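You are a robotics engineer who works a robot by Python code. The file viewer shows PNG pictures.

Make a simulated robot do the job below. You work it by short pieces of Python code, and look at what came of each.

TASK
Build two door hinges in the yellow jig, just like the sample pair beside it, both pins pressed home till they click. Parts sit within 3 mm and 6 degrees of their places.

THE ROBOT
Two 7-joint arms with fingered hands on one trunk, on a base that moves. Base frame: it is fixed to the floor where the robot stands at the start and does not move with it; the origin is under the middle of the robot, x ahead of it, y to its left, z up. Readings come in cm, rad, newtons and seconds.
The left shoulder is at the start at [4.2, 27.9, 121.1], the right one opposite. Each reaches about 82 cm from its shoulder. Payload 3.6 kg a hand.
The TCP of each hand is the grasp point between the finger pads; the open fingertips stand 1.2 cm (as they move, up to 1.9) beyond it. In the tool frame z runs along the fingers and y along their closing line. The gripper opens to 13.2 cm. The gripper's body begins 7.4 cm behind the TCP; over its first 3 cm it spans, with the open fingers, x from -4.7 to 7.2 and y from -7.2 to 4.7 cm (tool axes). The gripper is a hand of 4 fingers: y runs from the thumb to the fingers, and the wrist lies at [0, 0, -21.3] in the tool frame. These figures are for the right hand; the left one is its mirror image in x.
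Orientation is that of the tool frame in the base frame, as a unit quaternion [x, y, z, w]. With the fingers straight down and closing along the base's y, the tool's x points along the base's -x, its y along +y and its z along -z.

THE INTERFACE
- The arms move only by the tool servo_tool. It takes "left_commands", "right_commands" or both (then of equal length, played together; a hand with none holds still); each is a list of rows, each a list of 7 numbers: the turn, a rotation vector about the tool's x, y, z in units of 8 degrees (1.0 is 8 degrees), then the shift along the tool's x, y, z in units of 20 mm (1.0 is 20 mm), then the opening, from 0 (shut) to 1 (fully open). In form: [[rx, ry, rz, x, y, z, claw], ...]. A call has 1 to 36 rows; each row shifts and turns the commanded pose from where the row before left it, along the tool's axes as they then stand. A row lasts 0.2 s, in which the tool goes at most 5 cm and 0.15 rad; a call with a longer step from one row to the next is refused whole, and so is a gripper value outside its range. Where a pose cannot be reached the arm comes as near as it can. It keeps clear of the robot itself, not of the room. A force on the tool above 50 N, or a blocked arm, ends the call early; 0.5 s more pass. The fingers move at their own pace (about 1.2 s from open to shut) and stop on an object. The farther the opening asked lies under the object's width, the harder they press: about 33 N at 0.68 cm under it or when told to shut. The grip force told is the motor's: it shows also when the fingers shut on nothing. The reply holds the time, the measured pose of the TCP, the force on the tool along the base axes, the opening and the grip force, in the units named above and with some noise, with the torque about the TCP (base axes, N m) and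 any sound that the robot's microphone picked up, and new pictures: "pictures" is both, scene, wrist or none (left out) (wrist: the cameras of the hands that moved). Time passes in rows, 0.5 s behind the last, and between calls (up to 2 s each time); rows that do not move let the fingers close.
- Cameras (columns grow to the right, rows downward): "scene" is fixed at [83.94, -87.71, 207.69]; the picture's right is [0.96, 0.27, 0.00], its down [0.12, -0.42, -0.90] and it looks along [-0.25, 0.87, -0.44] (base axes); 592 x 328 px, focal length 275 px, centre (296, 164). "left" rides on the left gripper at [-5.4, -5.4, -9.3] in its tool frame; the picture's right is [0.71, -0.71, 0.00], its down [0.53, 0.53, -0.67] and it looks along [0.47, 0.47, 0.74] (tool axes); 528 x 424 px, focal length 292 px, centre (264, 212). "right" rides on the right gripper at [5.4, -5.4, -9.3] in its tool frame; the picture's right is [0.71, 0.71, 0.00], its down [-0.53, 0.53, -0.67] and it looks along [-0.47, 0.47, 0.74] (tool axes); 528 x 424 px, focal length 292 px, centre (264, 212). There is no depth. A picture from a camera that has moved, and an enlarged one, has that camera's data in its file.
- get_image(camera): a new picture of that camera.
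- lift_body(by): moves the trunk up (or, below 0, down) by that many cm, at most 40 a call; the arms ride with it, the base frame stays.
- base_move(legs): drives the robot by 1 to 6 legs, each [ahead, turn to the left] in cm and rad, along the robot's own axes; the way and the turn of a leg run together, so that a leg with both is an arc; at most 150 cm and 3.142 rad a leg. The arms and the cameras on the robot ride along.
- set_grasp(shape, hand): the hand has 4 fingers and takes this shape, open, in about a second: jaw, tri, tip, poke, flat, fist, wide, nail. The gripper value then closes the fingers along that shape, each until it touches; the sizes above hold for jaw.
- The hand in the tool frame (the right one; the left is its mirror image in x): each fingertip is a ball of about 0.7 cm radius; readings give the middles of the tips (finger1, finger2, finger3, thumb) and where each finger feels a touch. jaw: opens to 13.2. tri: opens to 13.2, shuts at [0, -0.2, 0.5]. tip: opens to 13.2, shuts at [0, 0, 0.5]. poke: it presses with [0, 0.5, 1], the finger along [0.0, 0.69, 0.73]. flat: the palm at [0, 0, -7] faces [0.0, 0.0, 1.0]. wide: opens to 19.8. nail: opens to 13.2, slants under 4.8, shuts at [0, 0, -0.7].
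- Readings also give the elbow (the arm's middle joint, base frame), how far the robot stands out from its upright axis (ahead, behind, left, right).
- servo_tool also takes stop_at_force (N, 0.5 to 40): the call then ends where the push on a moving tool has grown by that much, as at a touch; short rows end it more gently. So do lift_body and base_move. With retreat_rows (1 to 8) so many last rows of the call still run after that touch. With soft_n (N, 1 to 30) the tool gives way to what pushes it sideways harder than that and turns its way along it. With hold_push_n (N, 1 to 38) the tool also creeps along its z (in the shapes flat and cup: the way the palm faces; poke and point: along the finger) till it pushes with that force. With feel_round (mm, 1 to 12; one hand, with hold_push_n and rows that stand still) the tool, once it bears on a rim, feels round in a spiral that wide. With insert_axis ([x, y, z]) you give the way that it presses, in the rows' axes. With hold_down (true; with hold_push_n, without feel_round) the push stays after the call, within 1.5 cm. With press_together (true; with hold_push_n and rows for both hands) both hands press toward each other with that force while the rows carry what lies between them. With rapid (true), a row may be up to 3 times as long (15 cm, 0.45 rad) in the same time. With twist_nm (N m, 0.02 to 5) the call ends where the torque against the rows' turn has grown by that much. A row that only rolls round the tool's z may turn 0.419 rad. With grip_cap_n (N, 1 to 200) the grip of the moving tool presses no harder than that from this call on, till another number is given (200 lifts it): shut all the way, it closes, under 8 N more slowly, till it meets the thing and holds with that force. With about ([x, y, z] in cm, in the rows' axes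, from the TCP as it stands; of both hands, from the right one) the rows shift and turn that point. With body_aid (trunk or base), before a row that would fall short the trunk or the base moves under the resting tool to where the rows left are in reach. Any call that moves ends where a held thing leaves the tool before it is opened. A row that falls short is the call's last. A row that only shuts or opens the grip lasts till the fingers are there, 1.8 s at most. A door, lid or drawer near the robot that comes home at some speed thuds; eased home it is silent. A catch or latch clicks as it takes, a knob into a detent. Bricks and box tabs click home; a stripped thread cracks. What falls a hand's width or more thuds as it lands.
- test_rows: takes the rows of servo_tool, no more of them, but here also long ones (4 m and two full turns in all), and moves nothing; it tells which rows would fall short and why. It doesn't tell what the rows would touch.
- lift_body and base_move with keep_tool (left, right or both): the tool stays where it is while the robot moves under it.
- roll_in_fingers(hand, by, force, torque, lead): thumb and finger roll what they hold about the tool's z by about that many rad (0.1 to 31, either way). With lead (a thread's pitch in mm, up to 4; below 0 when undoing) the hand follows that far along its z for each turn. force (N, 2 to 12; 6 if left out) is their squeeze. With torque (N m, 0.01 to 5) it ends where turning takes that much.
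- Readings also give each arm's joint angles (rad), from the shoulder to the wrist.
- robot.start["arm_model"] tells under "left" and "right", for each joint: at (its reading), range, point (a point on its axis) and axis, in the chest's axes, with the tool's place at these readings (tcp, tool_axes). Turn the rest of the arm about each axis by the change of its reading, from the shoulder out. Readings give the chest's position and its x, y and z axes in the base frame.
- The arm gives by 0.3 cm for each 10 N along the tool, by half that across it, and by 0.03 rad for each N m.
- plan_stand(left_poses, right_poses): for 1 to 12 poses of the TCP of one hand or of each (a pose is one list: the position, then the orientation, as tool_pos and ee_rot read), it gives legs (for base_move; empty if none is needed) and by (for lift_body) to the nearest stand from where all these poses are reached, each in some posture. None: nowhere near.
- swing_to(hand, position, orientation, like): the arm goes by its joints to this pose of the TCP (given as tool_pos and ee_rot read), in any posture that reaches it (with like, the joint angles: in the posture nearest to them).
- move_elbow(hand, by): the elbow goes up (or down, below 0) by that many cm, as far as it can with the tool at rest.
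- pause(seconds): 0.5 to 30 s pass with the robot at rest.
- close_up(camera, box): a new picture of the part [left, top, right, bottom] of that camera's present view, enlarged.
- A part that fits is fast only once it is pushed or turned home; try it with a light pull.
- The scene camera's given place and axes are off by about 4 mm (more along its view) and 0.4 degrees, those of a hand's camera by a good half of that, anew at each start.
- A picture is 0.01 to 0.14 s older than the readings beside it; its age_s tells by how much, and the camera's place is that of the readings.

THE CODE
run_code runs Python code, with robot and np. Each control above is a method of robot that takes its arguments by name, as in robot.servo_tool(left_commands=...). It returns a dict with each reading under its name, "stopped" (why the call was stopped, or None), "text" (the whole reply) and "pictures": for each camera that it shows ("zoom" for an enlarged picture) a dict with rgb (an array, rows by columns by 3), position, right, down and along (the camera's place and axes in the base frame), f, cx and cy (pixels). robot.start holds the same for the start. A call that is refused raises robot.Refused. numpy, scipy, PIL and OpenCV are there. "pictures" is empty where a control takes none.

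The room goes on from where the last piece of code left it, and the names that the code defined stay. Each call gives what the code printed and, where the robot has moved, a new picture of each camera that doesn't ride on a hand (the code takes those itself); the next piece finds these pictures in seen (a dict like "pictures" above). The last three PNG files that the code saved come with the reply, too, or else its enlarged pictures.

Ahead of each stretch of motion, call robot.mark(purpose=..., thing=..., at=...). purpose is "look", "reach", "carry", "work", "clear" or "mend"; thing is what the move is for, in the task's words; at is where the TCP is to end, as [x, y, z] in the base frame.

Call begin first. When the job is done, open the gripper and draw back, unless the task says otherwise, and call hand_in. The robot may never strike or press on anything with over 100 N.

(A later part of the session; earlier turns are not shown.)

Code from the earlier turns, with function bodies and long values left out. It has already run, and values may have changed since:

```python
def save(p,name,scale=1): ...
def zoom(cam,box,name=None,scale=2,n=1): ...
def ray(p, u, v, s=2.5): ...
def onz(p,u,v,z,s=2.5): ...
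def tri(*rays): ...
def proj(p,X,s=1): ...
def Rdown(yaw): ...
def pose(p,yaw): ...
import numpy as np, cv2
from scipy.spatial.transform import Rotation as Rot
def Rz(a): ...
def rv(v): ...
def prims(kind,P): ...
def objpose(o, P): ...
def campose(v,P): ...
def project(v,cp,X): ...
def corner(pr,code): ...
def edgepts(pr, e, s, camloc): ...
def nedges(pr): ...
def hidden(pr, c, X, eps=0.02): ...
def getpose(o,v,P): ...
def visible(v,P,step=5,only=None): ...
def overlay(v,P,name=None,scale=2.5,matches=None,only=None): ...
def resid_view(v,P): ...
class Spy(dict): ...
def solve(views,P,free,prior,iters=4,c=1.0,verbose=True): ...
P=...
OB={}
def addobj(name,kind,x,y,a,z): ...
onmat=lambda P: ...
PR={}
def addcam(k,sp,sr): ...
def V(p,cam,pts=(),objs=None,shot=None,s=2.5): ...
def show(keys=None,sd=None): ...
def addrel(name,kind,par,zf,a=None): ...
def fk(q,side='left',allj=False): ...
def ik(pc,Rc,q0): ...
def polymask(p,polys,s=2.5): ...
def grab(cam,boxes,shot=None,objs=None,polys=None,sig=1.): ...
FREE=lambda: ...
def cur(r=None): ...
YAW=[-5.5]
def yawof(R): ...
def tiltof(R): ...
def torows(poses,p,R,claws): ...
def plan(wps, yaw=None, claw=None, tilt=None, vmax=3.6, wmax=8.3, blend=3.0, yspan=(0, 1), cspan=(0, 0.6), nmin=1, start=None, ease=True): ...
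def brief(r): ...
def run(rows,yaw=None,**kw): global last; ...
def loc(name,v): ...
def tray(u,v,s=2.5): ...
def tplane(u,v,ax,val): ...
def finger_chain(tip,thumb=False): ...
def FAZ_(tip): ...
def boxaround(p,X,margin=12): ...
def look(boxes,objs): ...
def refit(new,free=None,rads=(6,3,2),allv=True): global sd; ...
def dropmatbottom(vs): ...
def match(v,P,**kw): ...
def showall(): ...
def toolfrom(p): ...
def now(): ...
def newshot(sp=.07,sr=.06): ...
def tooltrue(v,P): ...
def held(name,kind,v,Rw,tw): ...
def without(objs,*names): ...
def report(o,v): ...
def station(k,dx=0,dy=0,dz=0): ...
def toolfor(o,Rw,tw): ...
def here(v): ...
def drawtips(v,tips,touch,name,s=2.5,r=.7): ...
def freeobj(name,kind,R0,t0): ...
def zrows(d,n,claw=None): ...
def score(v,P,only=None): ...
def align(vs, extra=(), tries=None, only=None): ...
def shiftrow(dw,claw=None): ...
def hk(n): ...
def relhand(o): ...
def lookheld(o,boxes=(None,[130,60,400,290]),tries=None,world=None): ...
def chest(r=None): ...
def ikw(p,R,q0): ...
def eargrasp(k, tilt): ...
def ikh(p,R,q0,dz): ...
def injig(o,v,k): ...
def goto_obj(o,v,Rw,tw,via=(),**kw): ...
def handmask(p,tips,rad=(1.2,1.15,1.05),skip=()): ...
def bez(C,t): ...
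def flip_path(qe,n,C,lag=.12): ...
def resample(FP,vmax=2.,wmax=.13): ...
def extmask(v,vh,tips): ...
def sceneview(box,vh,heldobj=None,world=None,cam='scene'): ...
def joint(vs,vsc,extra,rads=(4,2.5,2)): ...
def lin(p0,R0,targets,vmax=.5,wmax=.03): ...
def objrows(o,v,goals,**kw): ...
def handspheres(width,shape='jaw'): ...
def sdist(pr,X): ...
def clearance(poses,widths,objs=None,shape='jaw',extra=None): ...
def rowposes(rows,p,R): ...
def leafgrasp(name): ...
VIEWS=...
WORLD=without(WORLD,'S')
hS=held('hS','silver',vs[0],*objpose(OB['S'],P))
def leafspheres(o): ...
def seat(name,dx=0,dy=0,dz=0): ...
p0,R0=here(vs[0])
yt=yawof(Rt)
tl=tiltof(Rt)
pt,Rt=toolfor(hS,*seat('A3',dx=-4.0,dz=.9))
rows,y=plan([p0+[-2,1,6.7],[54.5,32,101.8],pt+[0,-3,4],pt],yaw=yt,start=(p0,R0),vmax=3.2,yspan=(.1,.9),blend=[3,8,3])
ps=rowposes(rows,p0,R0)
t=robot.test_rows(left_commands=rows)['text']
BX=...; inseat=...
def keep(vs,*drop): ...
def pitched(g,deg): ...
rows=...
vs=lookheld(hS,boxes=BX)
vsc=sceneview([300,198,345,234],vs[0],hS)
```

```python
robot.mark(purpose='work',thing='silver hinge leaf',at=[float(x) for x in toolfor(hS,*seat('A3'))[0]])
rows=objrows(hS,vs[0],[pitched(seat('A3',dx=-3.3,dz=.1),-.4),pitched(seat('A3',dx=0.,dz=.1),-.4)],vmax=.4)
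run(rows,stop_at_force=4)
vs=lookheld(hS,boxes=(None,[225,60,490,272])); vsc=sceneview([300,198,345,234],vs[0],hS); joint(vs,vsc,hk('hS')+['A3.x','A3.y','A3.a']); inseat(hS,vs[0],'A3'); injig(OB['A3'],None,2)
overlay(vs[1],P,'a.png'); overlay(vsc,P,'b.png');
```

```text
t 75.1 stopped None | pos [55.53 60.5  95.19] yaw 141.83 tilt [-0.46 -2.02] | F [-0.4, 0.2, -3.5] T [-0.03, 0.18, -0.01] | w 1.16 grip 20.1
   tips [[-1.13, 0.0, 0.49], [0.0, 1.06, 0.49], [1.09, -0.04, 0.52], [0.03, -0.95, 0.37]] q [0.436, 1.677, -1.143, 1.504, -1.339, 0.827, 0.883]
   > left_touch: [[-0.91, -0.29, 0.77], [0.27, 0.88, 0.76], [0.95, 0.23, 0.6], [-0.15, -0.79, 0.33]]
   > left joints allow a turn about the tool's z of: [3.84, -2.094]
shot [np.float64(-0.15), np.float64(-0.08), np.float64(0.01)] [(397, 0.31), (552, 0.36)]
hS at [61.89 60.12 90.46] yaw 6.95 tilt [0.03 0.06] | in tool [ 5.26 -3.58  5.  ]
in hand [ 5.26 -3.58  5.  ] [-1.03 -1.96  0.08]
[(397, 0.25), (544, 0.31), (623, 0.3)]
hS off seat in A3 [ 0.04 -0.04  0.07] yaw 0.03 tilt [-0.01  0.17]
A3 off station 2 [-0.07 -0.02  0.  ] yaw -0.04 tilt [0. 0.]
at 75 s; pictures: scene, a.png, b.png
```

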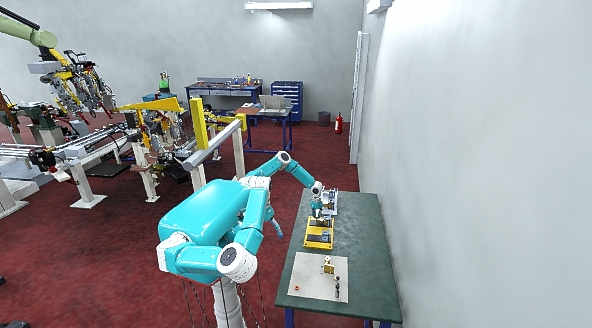

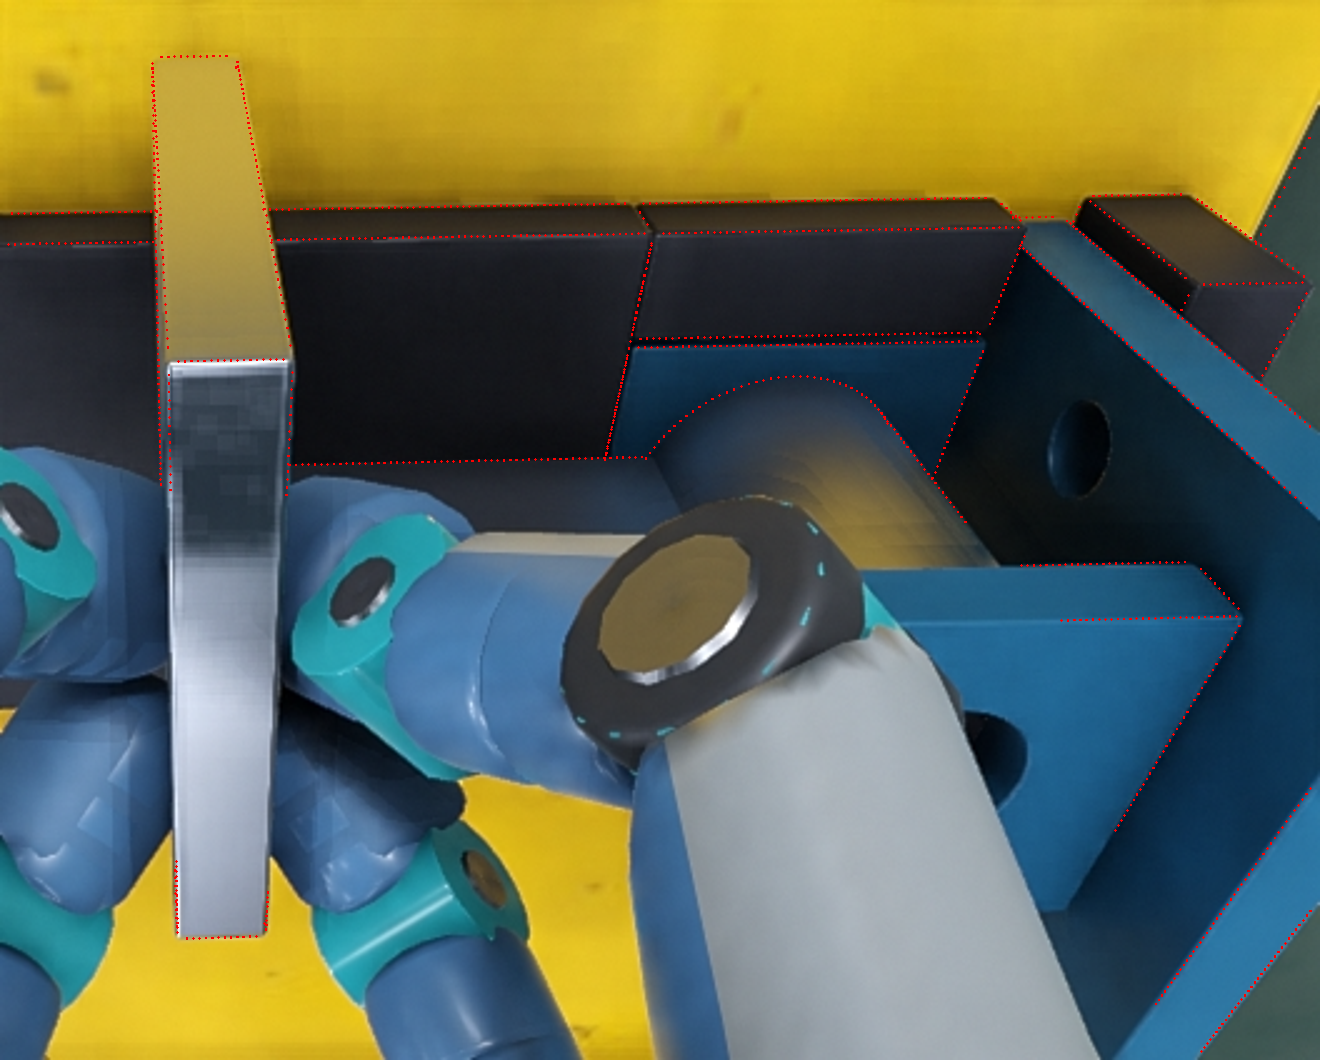

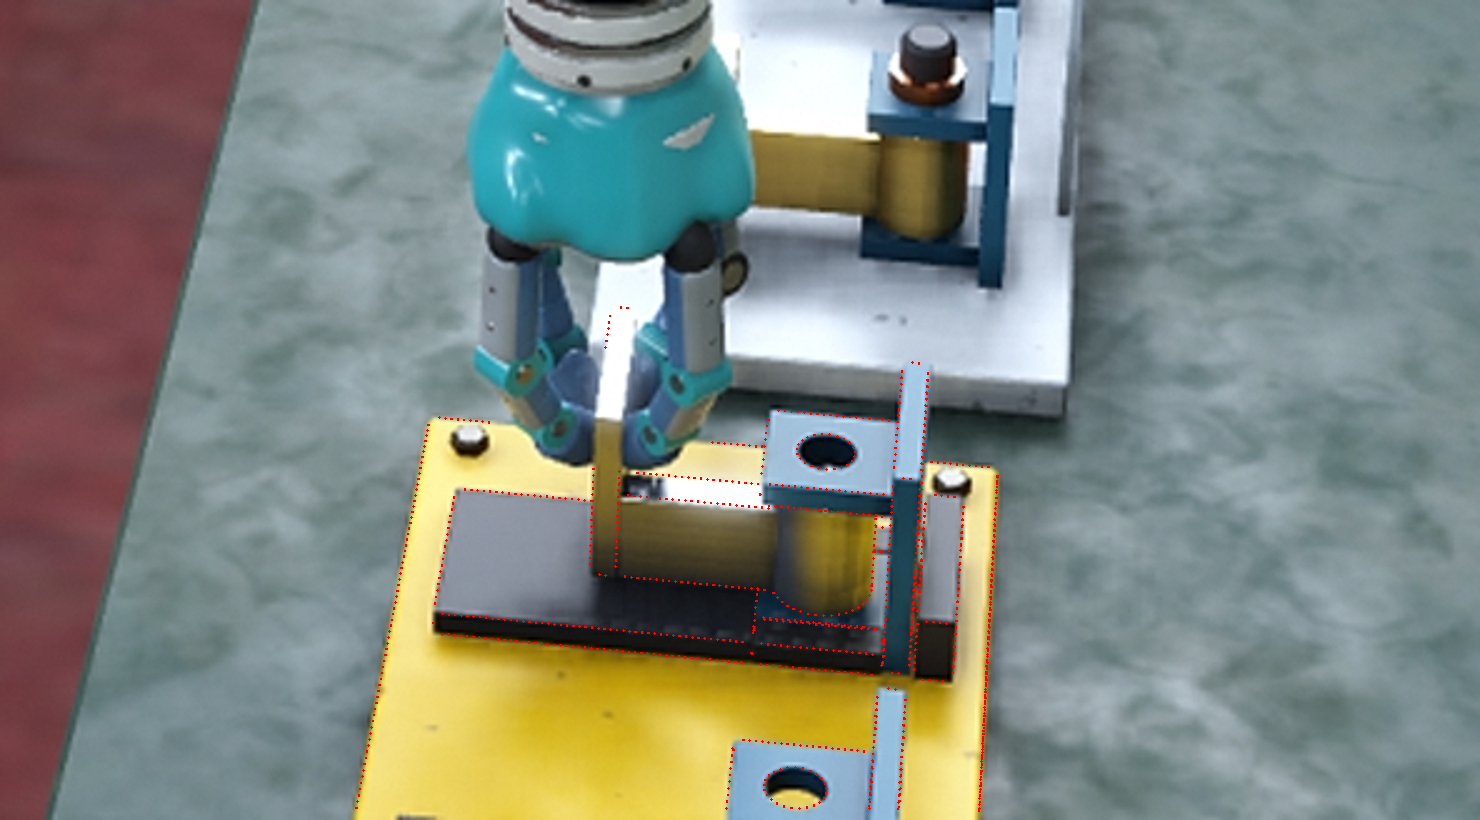

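```python
robot.mark(purpose='clear',thing='silver hinge leaf',at=[55.2,59.5,101.])
run(zrows(.08,1)+[[0,0,0,0,0,0,5.0/13.2]])
R_,t_=getpose(hS,vs[0],P); P['lz']=.8; PR['lz']=(.8,.05)
addobj('S3','silver',t_[0],t_[1],np.degrees(np.arctan2(R_[1,0],R_[0,0])),lambda P:P['zj']+P['lz']); WORLD=WORLD+[OB['S3']]
vs=look((None,[225,60,490,272]),WORLD); align(vs,['S3.x','S3.y','S3.a'])
vsc=sceneview([300,198,345,234],vs[0]); joint(vs,vsc,['S3.x','S3.y','S3.a','lz']); inseat(OB['S3'],None,'A3')
overlay(vs[1],P,'a.png'); overlay(vsc,P,'b.png');
```

```text
t 76.7 stopped None | pos [55.28 60.71 95.02] yaw 142.04 tilt [-0.35 -2.43] | F [0.3, -0.1, -1.0] T [0.03, -0.01, -0.01] | w 5.08 grip 0.0
   tips [[-3.23, 0.06, 0.48], [0.06, 3.06, 0.49], [3.28, -0.01, 0.53], [0.0, -3.15, 0.49]] q [0.433, 1.677, -1.143, 1.504, -1.339, 0.819, 0.883]
   > left joints allow a turn about the tool's z of: [3.84, -2.094]
shot [np.float64(-0.04), np.float64(0.05), np.float64(0.07)] [(411, 0.27), (506, 0.42)]
[(409, 0.26), (505, 0.35), (641, 0.31)]
S3 off seat in A3 [ 0.06 -0.01  0.06] yaw 0.24 tilt [0. 0.]
at 77 s; pictures: scene, a.png, b.png
```

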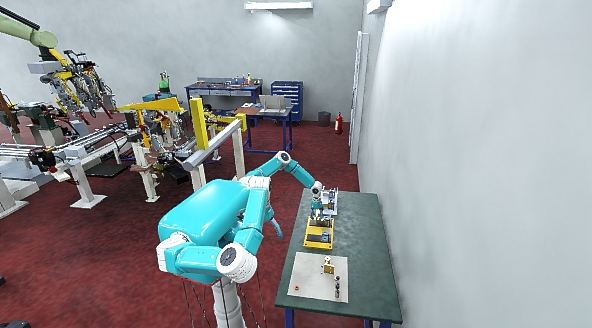

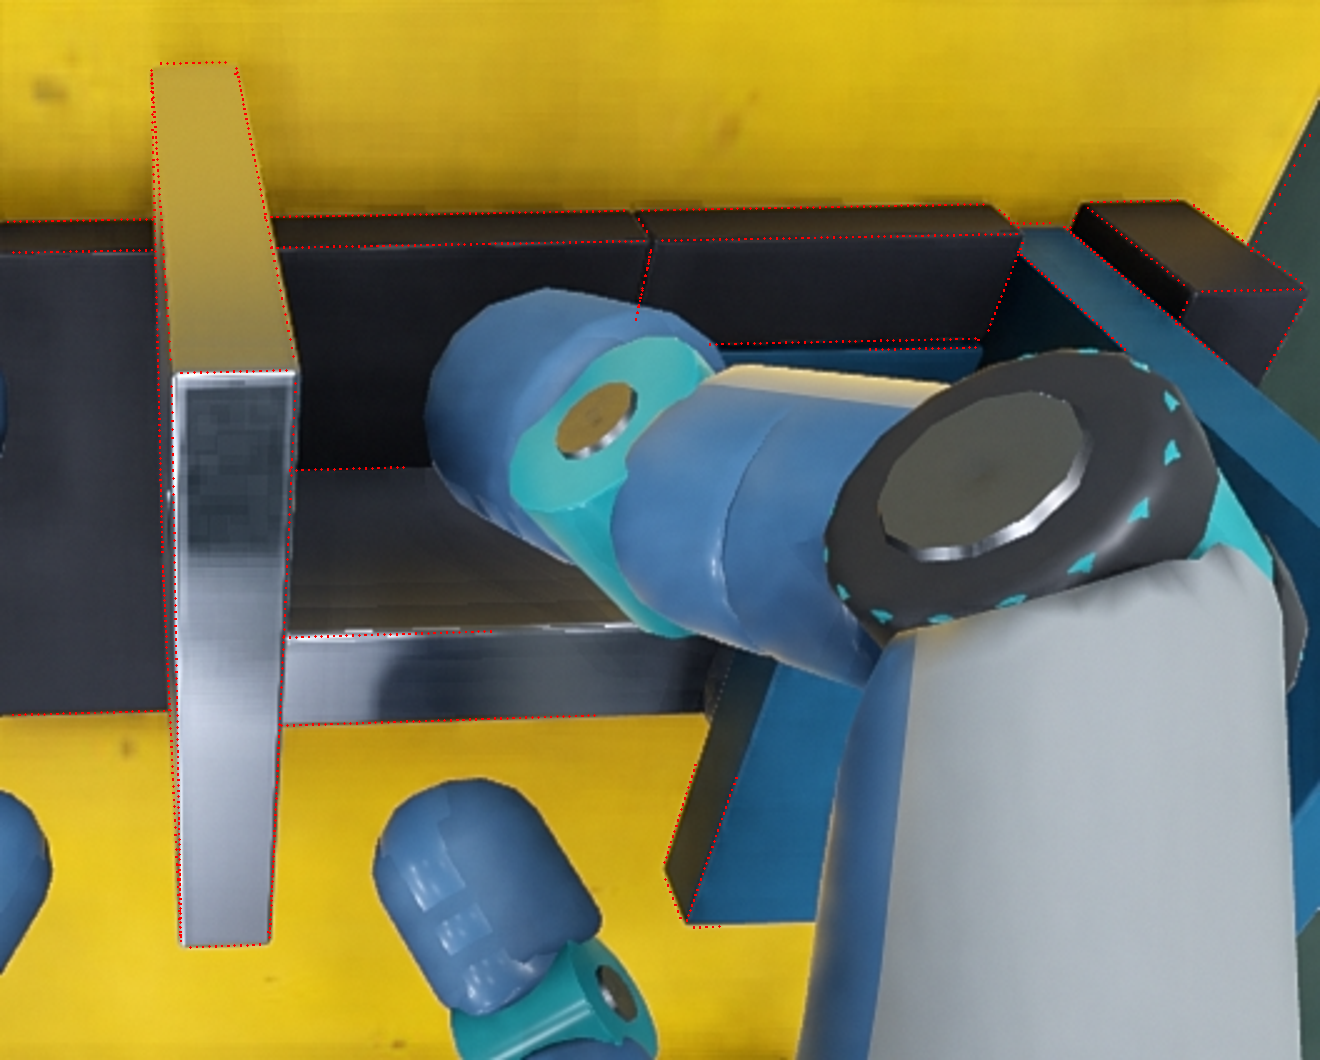

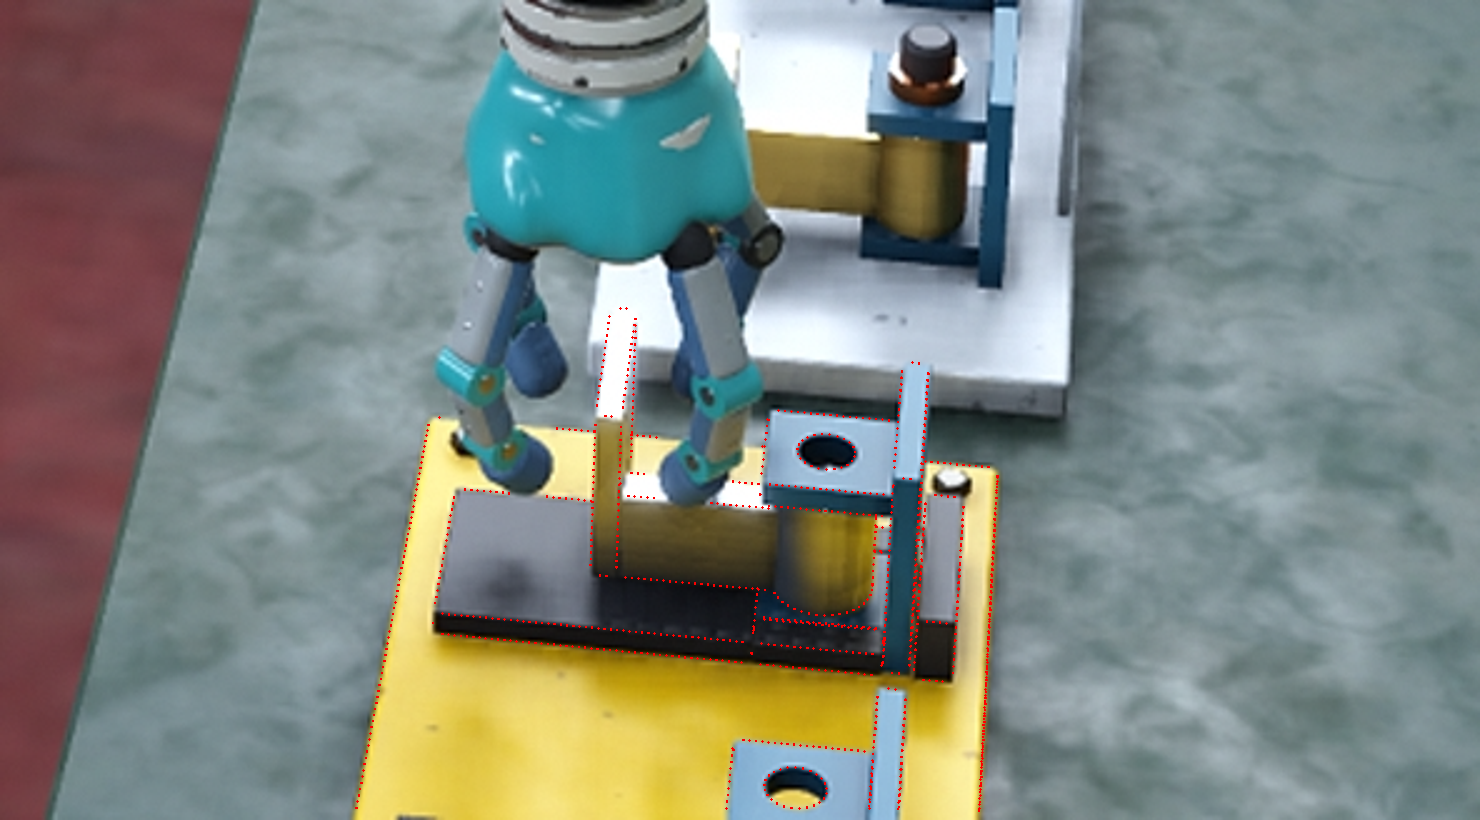

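```python
keep(vs+[vsc])
gG=leafgrasp('G'); yG=np.degrees(P['G.a'])-45; print(gG,yG)
p0,R0=here(vs[0])
rows,y=plan([p0+[0,0,6.5],gG+[0,1,8],gG+[0,0,3.2]],yaw=yG,claw=3.4/13.2,start=(p0,R0),yspan=(.12,.9),cspan=(.2,.6),blend=[3,4])
ps=rowposes(rows,p0,R0); print(len(rows),clearance(ps,[r_[6]*13.2 for r_ in rows]))
t=robot.test_rows(left_commands=rows)['text']; print(t)
if t.startswith('every'):
    robot.mark(purpose='reach',thing='gold hinge leaf',at=[float(x) for x in gG])
    run(rows,y)
    vs=look([None,[50,20,380,285]],WORLD); align(vs,['G.x','G.y','G.a']); keep(vs)
    solve(VIEWS,P,[k for k in FREE() if not k.startswith('hS')],PR,iters=2,c=.5,verbose=False)
    print(here(vs[0])[0],leafgrasp('G')); show(['G.x','G.y','G.a','zm','zj']+hk('left'))
    overlay(vs[0],P,'a.png')
```

```text
[69.82 20.81 93.65] 44.40442250661633
17 {'A3': (1.79, 0), 'S3': (1.09, 0), 'G': (1.52, 16)}
every row is in reach
left fingertips at the last pose, as now bent (base frame): [[71.9, 23.0, 96.3], [67.5, 22.9, 96.3], [67.3, 18.5, 96.3], [71.9, 18.4, 96.3]]
t 80.7 stopped None | pos [69.58 20.78 96.79] yaw 44.05 tilt [-0.24  0.28] | F [-0.3, -0.4, 0.2] T [-0.02, 0.0, 0.03] | w 3.25 grip 0.2
   tips [[-2.26, -0.04, 0.5], [-0.04, 2.33, 0.45], [2.38, -0.04, 0.49], [0.0, -2.34, 0.71]] q [1.018, 0.864, -1.192, 1.541, -1.836, 1.381, 0.157]
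   > left joints allow a turn about the tool's z of: [3.142, -3.316]
shot [np.float64(-0.0), np.float64(-0.03), np.float64(-0.01)] [(264, 0.2), (164, 0.34)]
[69.63 20.78 96.92] [69.81 20.83 93.66]
G.x=68.58, G.y=27.22, G.a=89.39, zm=88.76, zj=89.58, left.0=-0.15, left.1=-0.02, left.2=-0.01, left.3=0.07, left.4=0.02, left.5=0.13
at 81 s; pictures: scene, a.png
```

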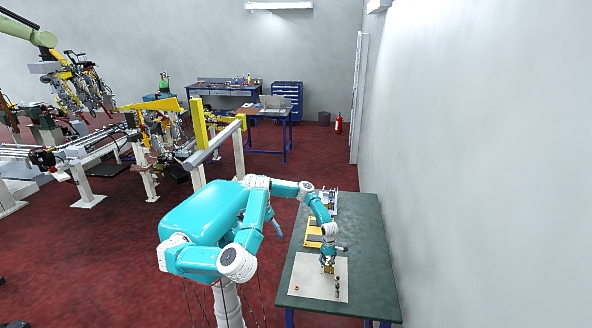

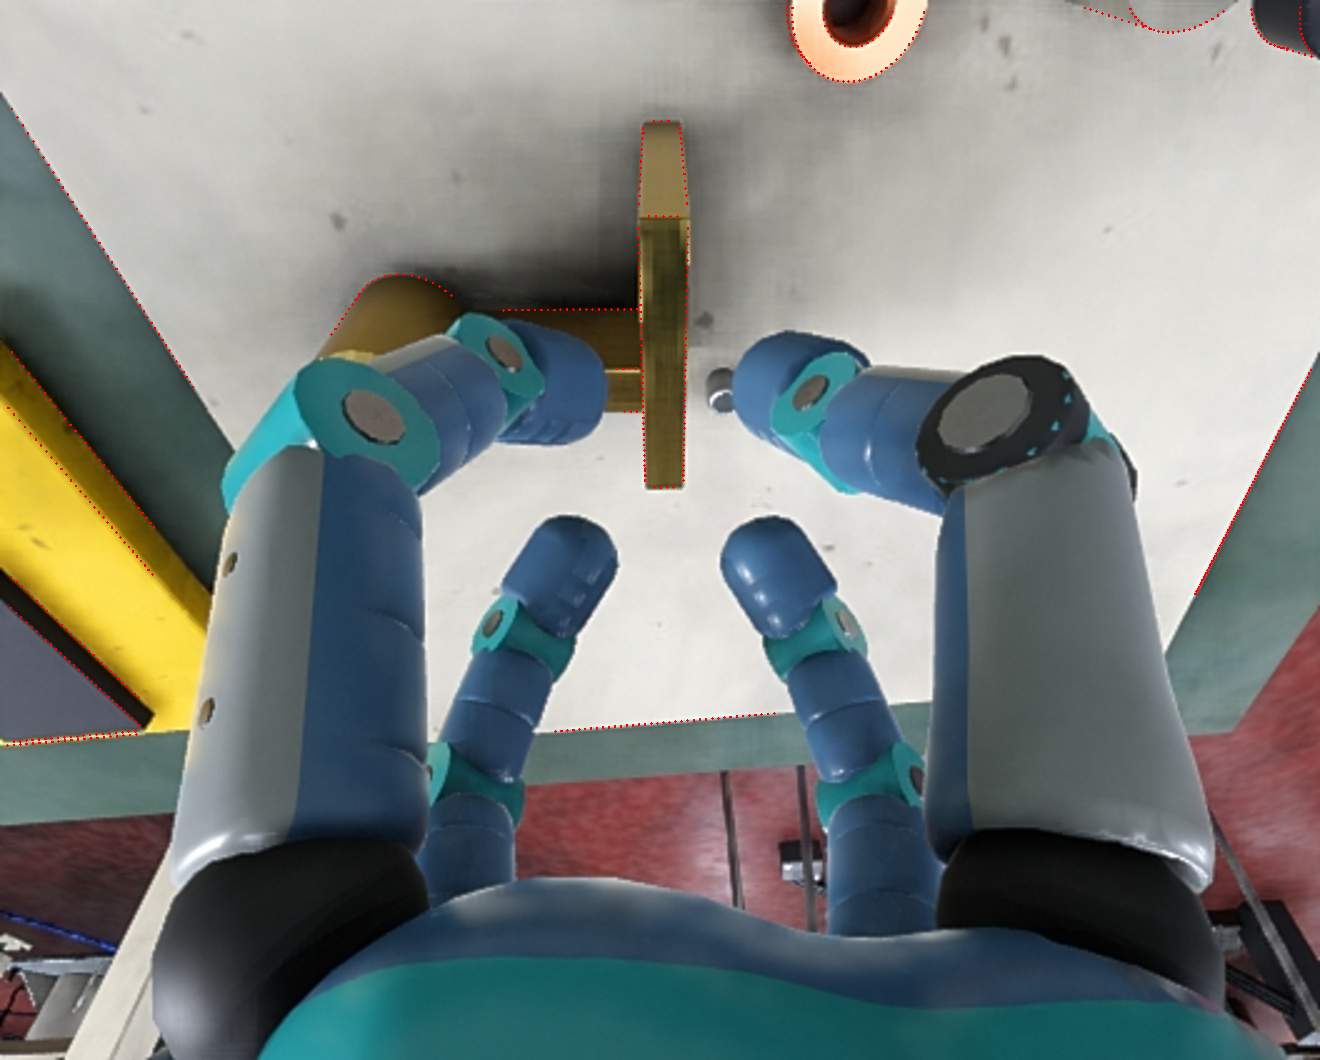

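```python
gG=leafgrasp('G')+[0,0,.05]; yG=np.degrees(P['G.a'])-45
rows,y=plan([gG],yaw=yG,vmax=1.,start=here(vs[0]))
run(rows,y)
run([[0,0,0,0,0,0,0.]],grip_cap_n=20)
WORLD=without(WORLD,'G'); BX=(None,[65,60,305,252])
vs=look(BX,WORLD); hG=held('hG','gold',vs[0],*objpose(OB['G'],P))
for v in vs: v['objs'].append(hG)
align(vs,hk('hG')); report(hG,vs[0]); report(OB['G'],None); print(relhand(hG)); overlay(vs[1],P,'a.png')
p0,R0=here(vs[0]); pt,Rt=toolfor(hG,*seat('B3',dx=-4.0,dz=1.0)); yt=yawof(Rt); print(pt,yt)
rows,y=plan([p0+[0,0,4],[58,30,98.5],pt+[-.5,-2,2.6],pt],yaw=yt,start=(p0,R0),vmax=3.,yspan=(.12,.85),blend=[1.8,8,2])
rows=zrows(-.25,1)+plan([p0+[0,0,4],[58,30,98.5],pt+[-.5,-2,2.6],pt],yaw=yt,start=(p0+[0,0,.25],R0),vmax=3.,yspan=(.12,.85),blend=[1.8,8,2])[0]
ps=rowposes(rows,p0,R0); print(len(rows),clearance(ps,[.8]*len(ps),extra=leafspheres(hG)))
print(robot.test_rows(left_commands=rows)['text'])
```

```text
t 82.2 stopped None | pos [69.87 20.74 93.66] yaw 44.56 tilt [-0.06 -0.15] | F [-0.3, 0.8, 0.5] T [0.04, -0.01, -0.03] | w 3.25 grip 0.0
   tips [[-2.26, -0.04, 0.5], [-0.04, 2.33, 0.45], [2.38, -0.04, 0.49], [0.0, -2.34, 0.71]] q [0.983, 0.82, -1.215, 1.473, -1.88, 1.326, 0.143]
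   > left joints allow a turn about the tool's z of: [3.142, -2.967]
t 83.5 stopped None | pos [69.85 20.75 93.66] yaw 44.56 tilt [ 0.04 -0.11] | F [-0.5, -1.1, 0.5] T [-0.03, -0.01, 0.01] | w 1.11 grip 20.4
   tips [[-1.24, -0.02, 0.5], [-0.04, 1.24, 0.51], [1.15, -0.01, 0.45], [0.0, -1.07, 0.54]] q [0.983, 0.82, -1.215, 1.473, -1.88, 1.326, 0.145]
   > left_mean force: [0.13, 0.27, 0.14]
   > left_touch: [[-1.01, -0.26, 0.49], [0.29, 1.01, 0.45], [0.76, 0.27, 0.43], [-0.26, -0.83, 0.53]]
   > left joints allow a turn about the tool's z of: [3.142, -2.967]
shot [np.float64(-0.1), np.float64(0.02), np.float64(-0.04)] [(294, 0.22), (153, 0.28)]
hG at [68.61 27.22 88.79] yaw 89.28 tilt [-0.25  0.12] | in tool [-3.59  5.48  4.98]
G at [68.58 27.22 88.76] yaw 89.39 tilt [0. 0.] | in tool 
(array([-3.59,  5.48,  4.98]), array([0.07, 0.22, 0.17]))
[53.52 42.71 96.3 ] -37.78970087785602
16 {'mat': (0.19, 0), 'b2': (2.62, 0), 'jig': (0.9, 15), 'B3': (0.72, 15)}
every row is in reach
left fingertips at the last pose, as now bent (base frame): [[54.5, 41.9, 95.6], [54.3, 43.7, 95.6], [52.6, 43.4, 95.6], [52.8, 41.8, 95.6]]
at 84 s; pictures: scene, a.png
```

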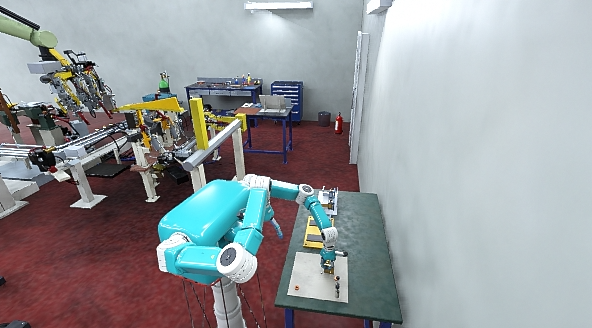

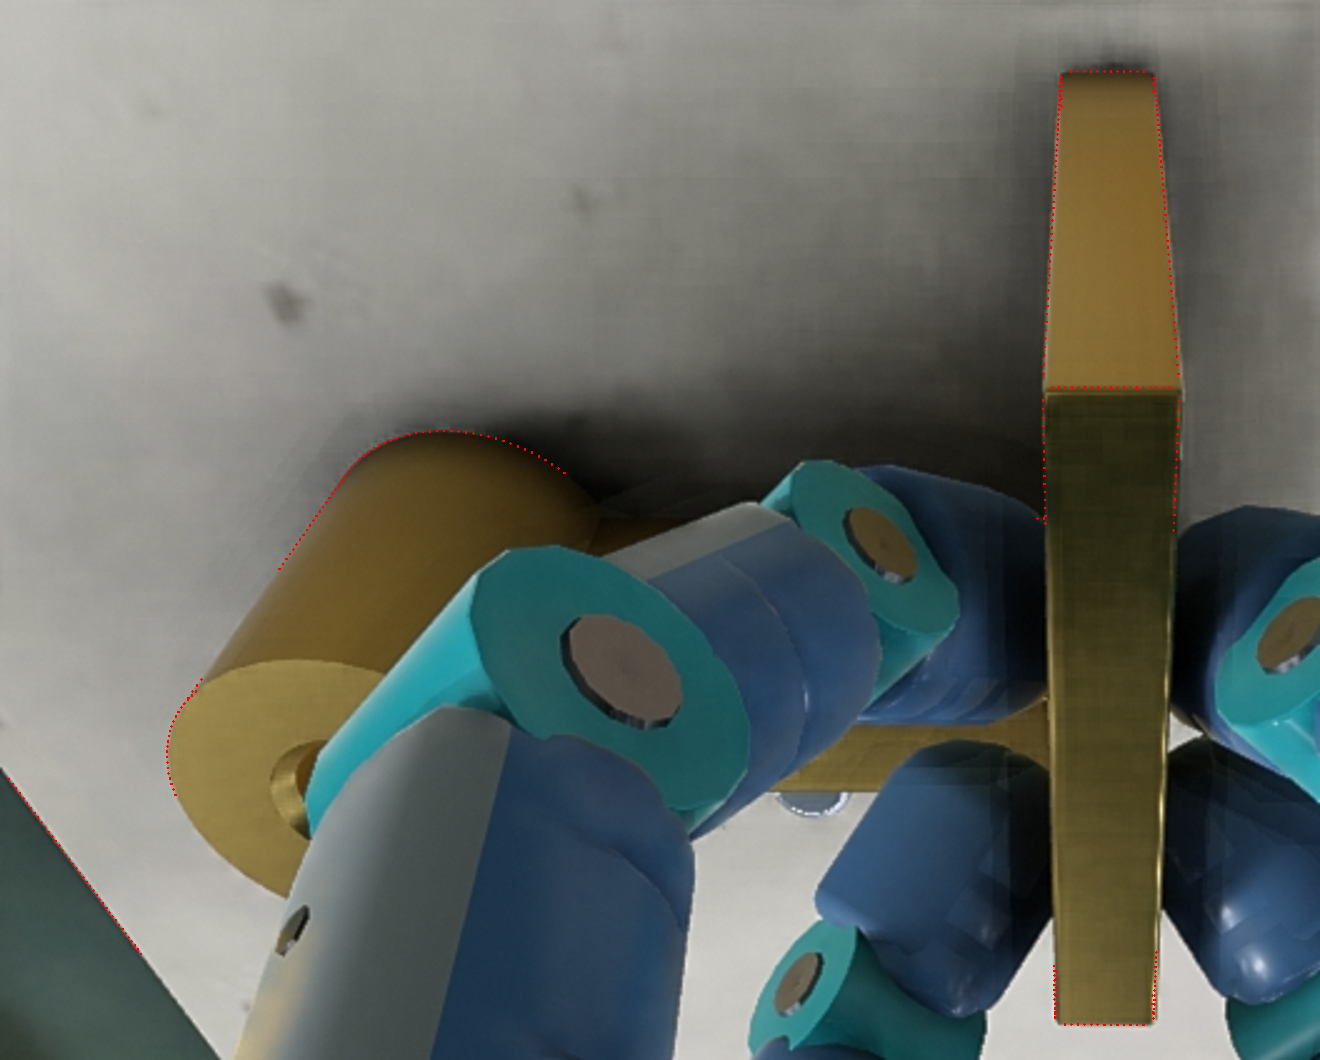

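```python
robot.mark(purpose='carry',thing='gold hinge leaf',at=[float(x) for x in toolfor(hG,*seat('B3'))[0]])
rows=zrows(-.15,1)+zrows(-.3,1)+zrows(-.5,1)+plan([p0+[0,0,4.2],[58,30,98.6],pt+[-.5,-2,2.6],pt+[0,0,.1]],yaw=yt,start=(p0+[0,0,.95],R0),vmax=2.8,yspan=(.1,.85),blend=[1.6,8,2])[0]
run(rows,yt)
BX=(None,[0,40,303,283]); vs=lookheld(hG,boxes=BX)
vsc=sceneview([300,215,345,250],vs[0],hG); joint(vs,vsc,hk('hG')+['B3.x','B3.y','B3.a']); inseat(hG,vs[0],'B3'); injig(OB['B3'],None,1); print(relhand(hG))
overlay(vs[0],P,'a.png'); overlay(vsc,P,'b.png');
```

```text
t 87.6 stopped None | pos [53.41 42.78 96.22] yaw -37.81 tilt [0.   0.36] | F [-0.3, 0.1, -5.2] T [-0.07, 0.1, 0.01] | w 1.1 grip 19.9
   tips [[-1.23, 0.04, 0.4], [-0.01, 1.25, 0.49], [0.95, 0.03, 0.42], [-0.05, -0.89, 0.37]] q [0.681, 1.637, -1.285, 2.059, -1.78, 0.962, -1.47]
   > left_touch: [[-0.88, -0.14, 0.47], [0.2, 1.03, 0.49], [0.79, 0.42, 0.92], [-0.18, -0.67, 0.36]]
   > left joints allow a turn about the tool's z of: [1.571, -4.363]
shot [np.float64(0.08), np.float64(0.05), np.float64(-0.05)] [(376, 0.29), (584, 0.34)]
hG at [59.43 44.71 91.16] yaw 6.10 tilt [-0.9   4.76] | in tool [-3.48  5.19  5.15]
in hand [-3.48  5.19  5.15] [3.49 2.98 1.03]
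[(381, 0.29), (602, 0.33), (1291, 0.31)]
hG off seat in B3 [-4.37 -0.1   0.54] yaw -0.63 tilt [-1.57  5.09]
B3 off station 1 [-0.03  0.01  0.  ] yaw 0.47 tilt [0. 0.]
(array([-3.46,  5.14,  5.44]), array([4.55, 2.29, 0.75]))
at 88 s; pictures: scene, a.png, b.png
```

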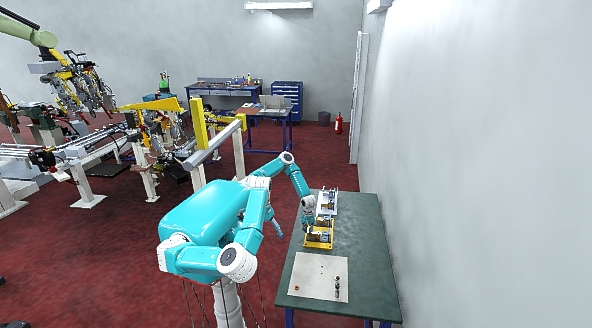

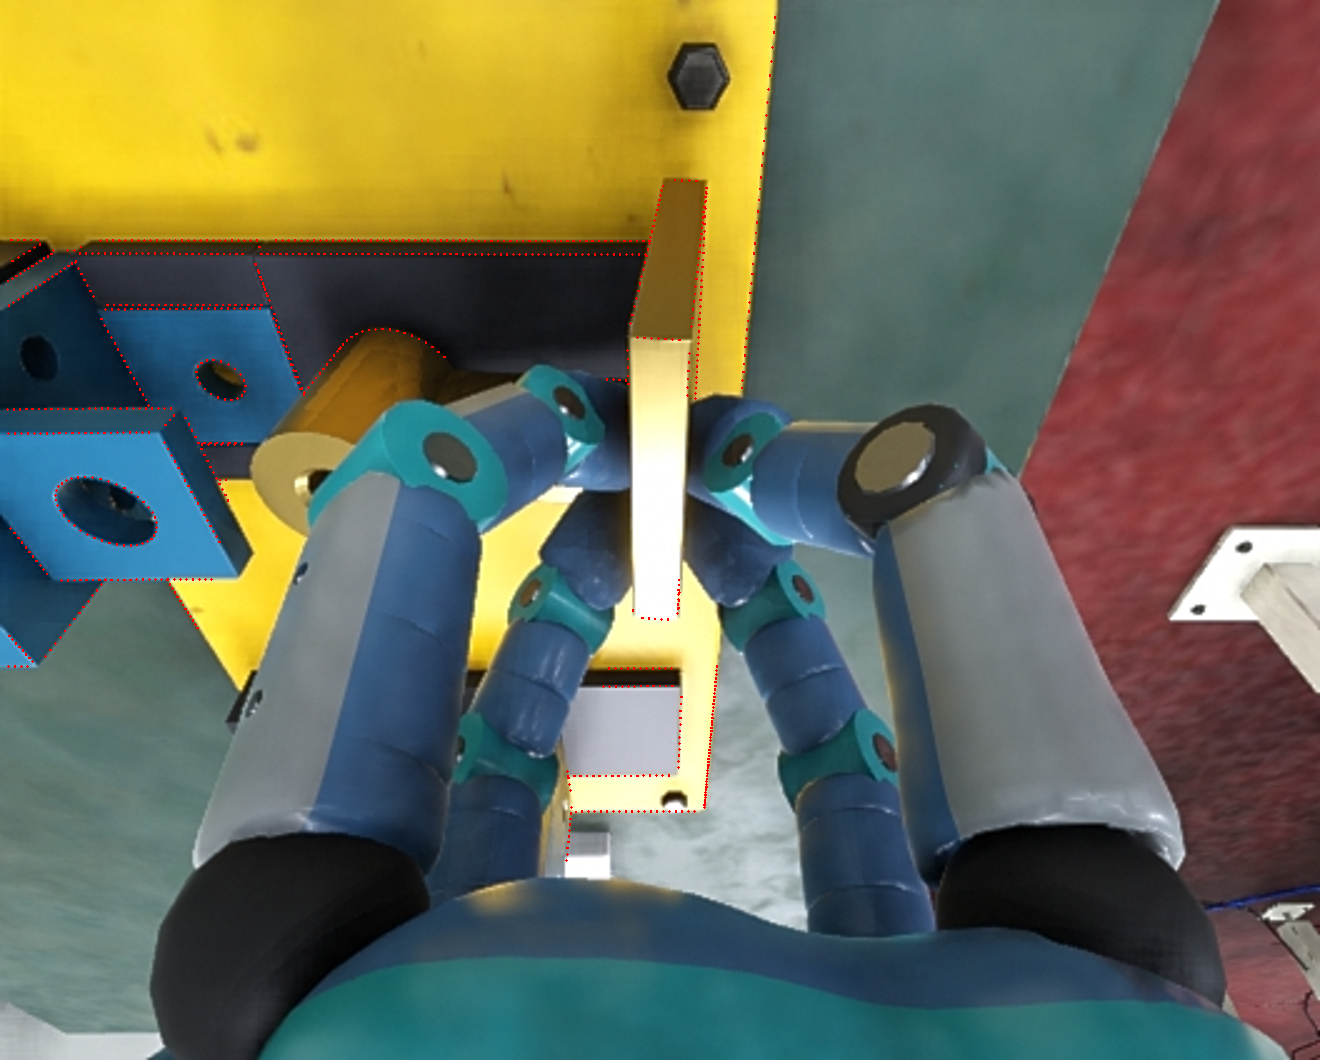

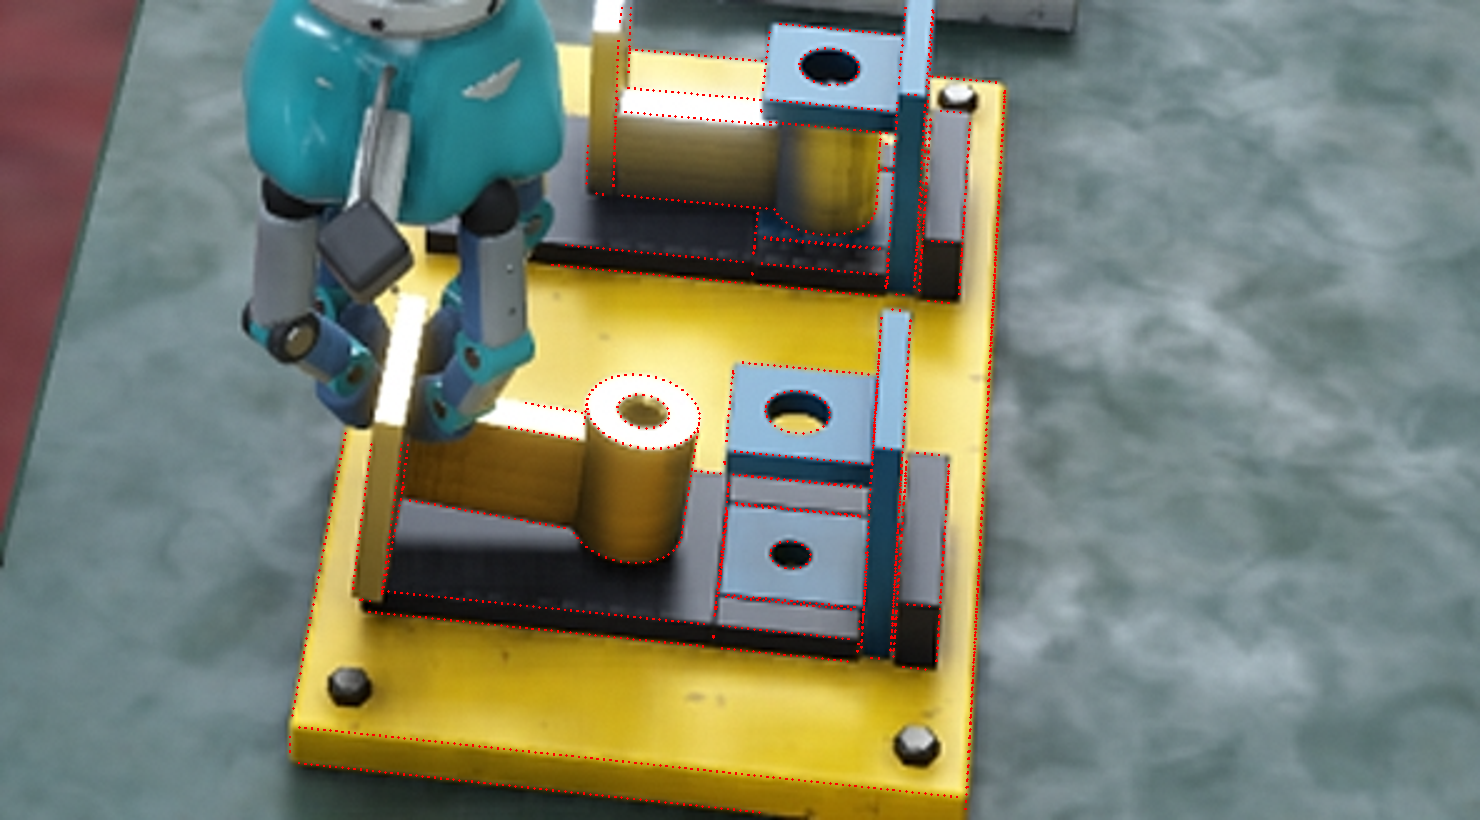

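```python
keep(vs+[vsc],'hG')
rows=objrows(hG,vs[0],[pitched(seat('B3',dx=-3.8,dz=.5),-.7)],vmax=.3,wmax=.025)
p0,R0=here(vs[0]); p1,R1=toolfor(hG,*pitched(seat('B3',dx=-3.8,dz=.5),-.7)); p2,R2=toolfor(hG,*pitched(seat('B3',dx=-3.7,dz=-.1),-.7))
ps=lin(p1,R1,[(p2,R2)],vmax=.12); rows+=torows(ps,p1,R1,[0]*len(ps))
run(rows,stop_at_force=2.5)
vs=lookheld(hG,boxes=BX); vsc=sceneview([300,215,345,250],vs[0],hG); joint(vs,vsc,hk('hG')); inseat(hG,vs[0],'B3'); print(relhand(hG))
overlay(vs[1],P,'a.png'); overlay(vsc,P,'b.png');
```

```text
t 90.3 stopped stopped in row 11 (left hand): the force on the tool changed by as much as was asked; the commanded pose now lies on the row's line, as far along as the tool got | pos [53.61 42.53 95.11] yaw -37.27 tilt [ 2.16 -5.45] | F [-0.4, 0.0, -2.2] T [0.0, 0.21, 0.0] | w 1.11 grip 19.8
   tips [[-1.23, 0.04, 0.4], [-0.01, 1.25, 0.49], [0.95, 0.03, 0.42], [-0.05, -0.89, 0.37]] q [0.634, 1.632, -1.29, 2.117, -1.993, 0.904, -1.302]
   > left_touch: [[-0.91, -0.18, 0.38], [0.27, 1.04, 0.45], [0.8, 0.33, 0.92], [-0.21, -0.67, 0.47]]
   > left joints allow a turn about the tool's z of: [1.745, -4.363]
   > stopped in row 11 (left hand): the force on the tool changed by as much as was asked; the commanded pose now lies on the row's line, as far along as the tool got
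shot [np.float64(0.05), np.float64(0.02), np.float64(-0.13)] [(411, 0.25), (603, 0.28)]
hG at [60.03 44.64 90.45] yaw 6.69 tilt [-0.24 -0.48] | in tool [-3.48  5.08  5.47]
in hand [-3.48  5.08  5.47] [4.99 2.49 0.88]
[(412, 0.25), (602, 0.28), (1304, 0.34)]
hG off seat in B3 [-3.73 -0.22  0.12] yaw -0.25 tilt [-0.21 -0.46]
(array([-3.47,  5.08,  5.45]), array([4.92, 2.54, 0.87]))
at 90 s; pictures: scene, a.png, b.png
```

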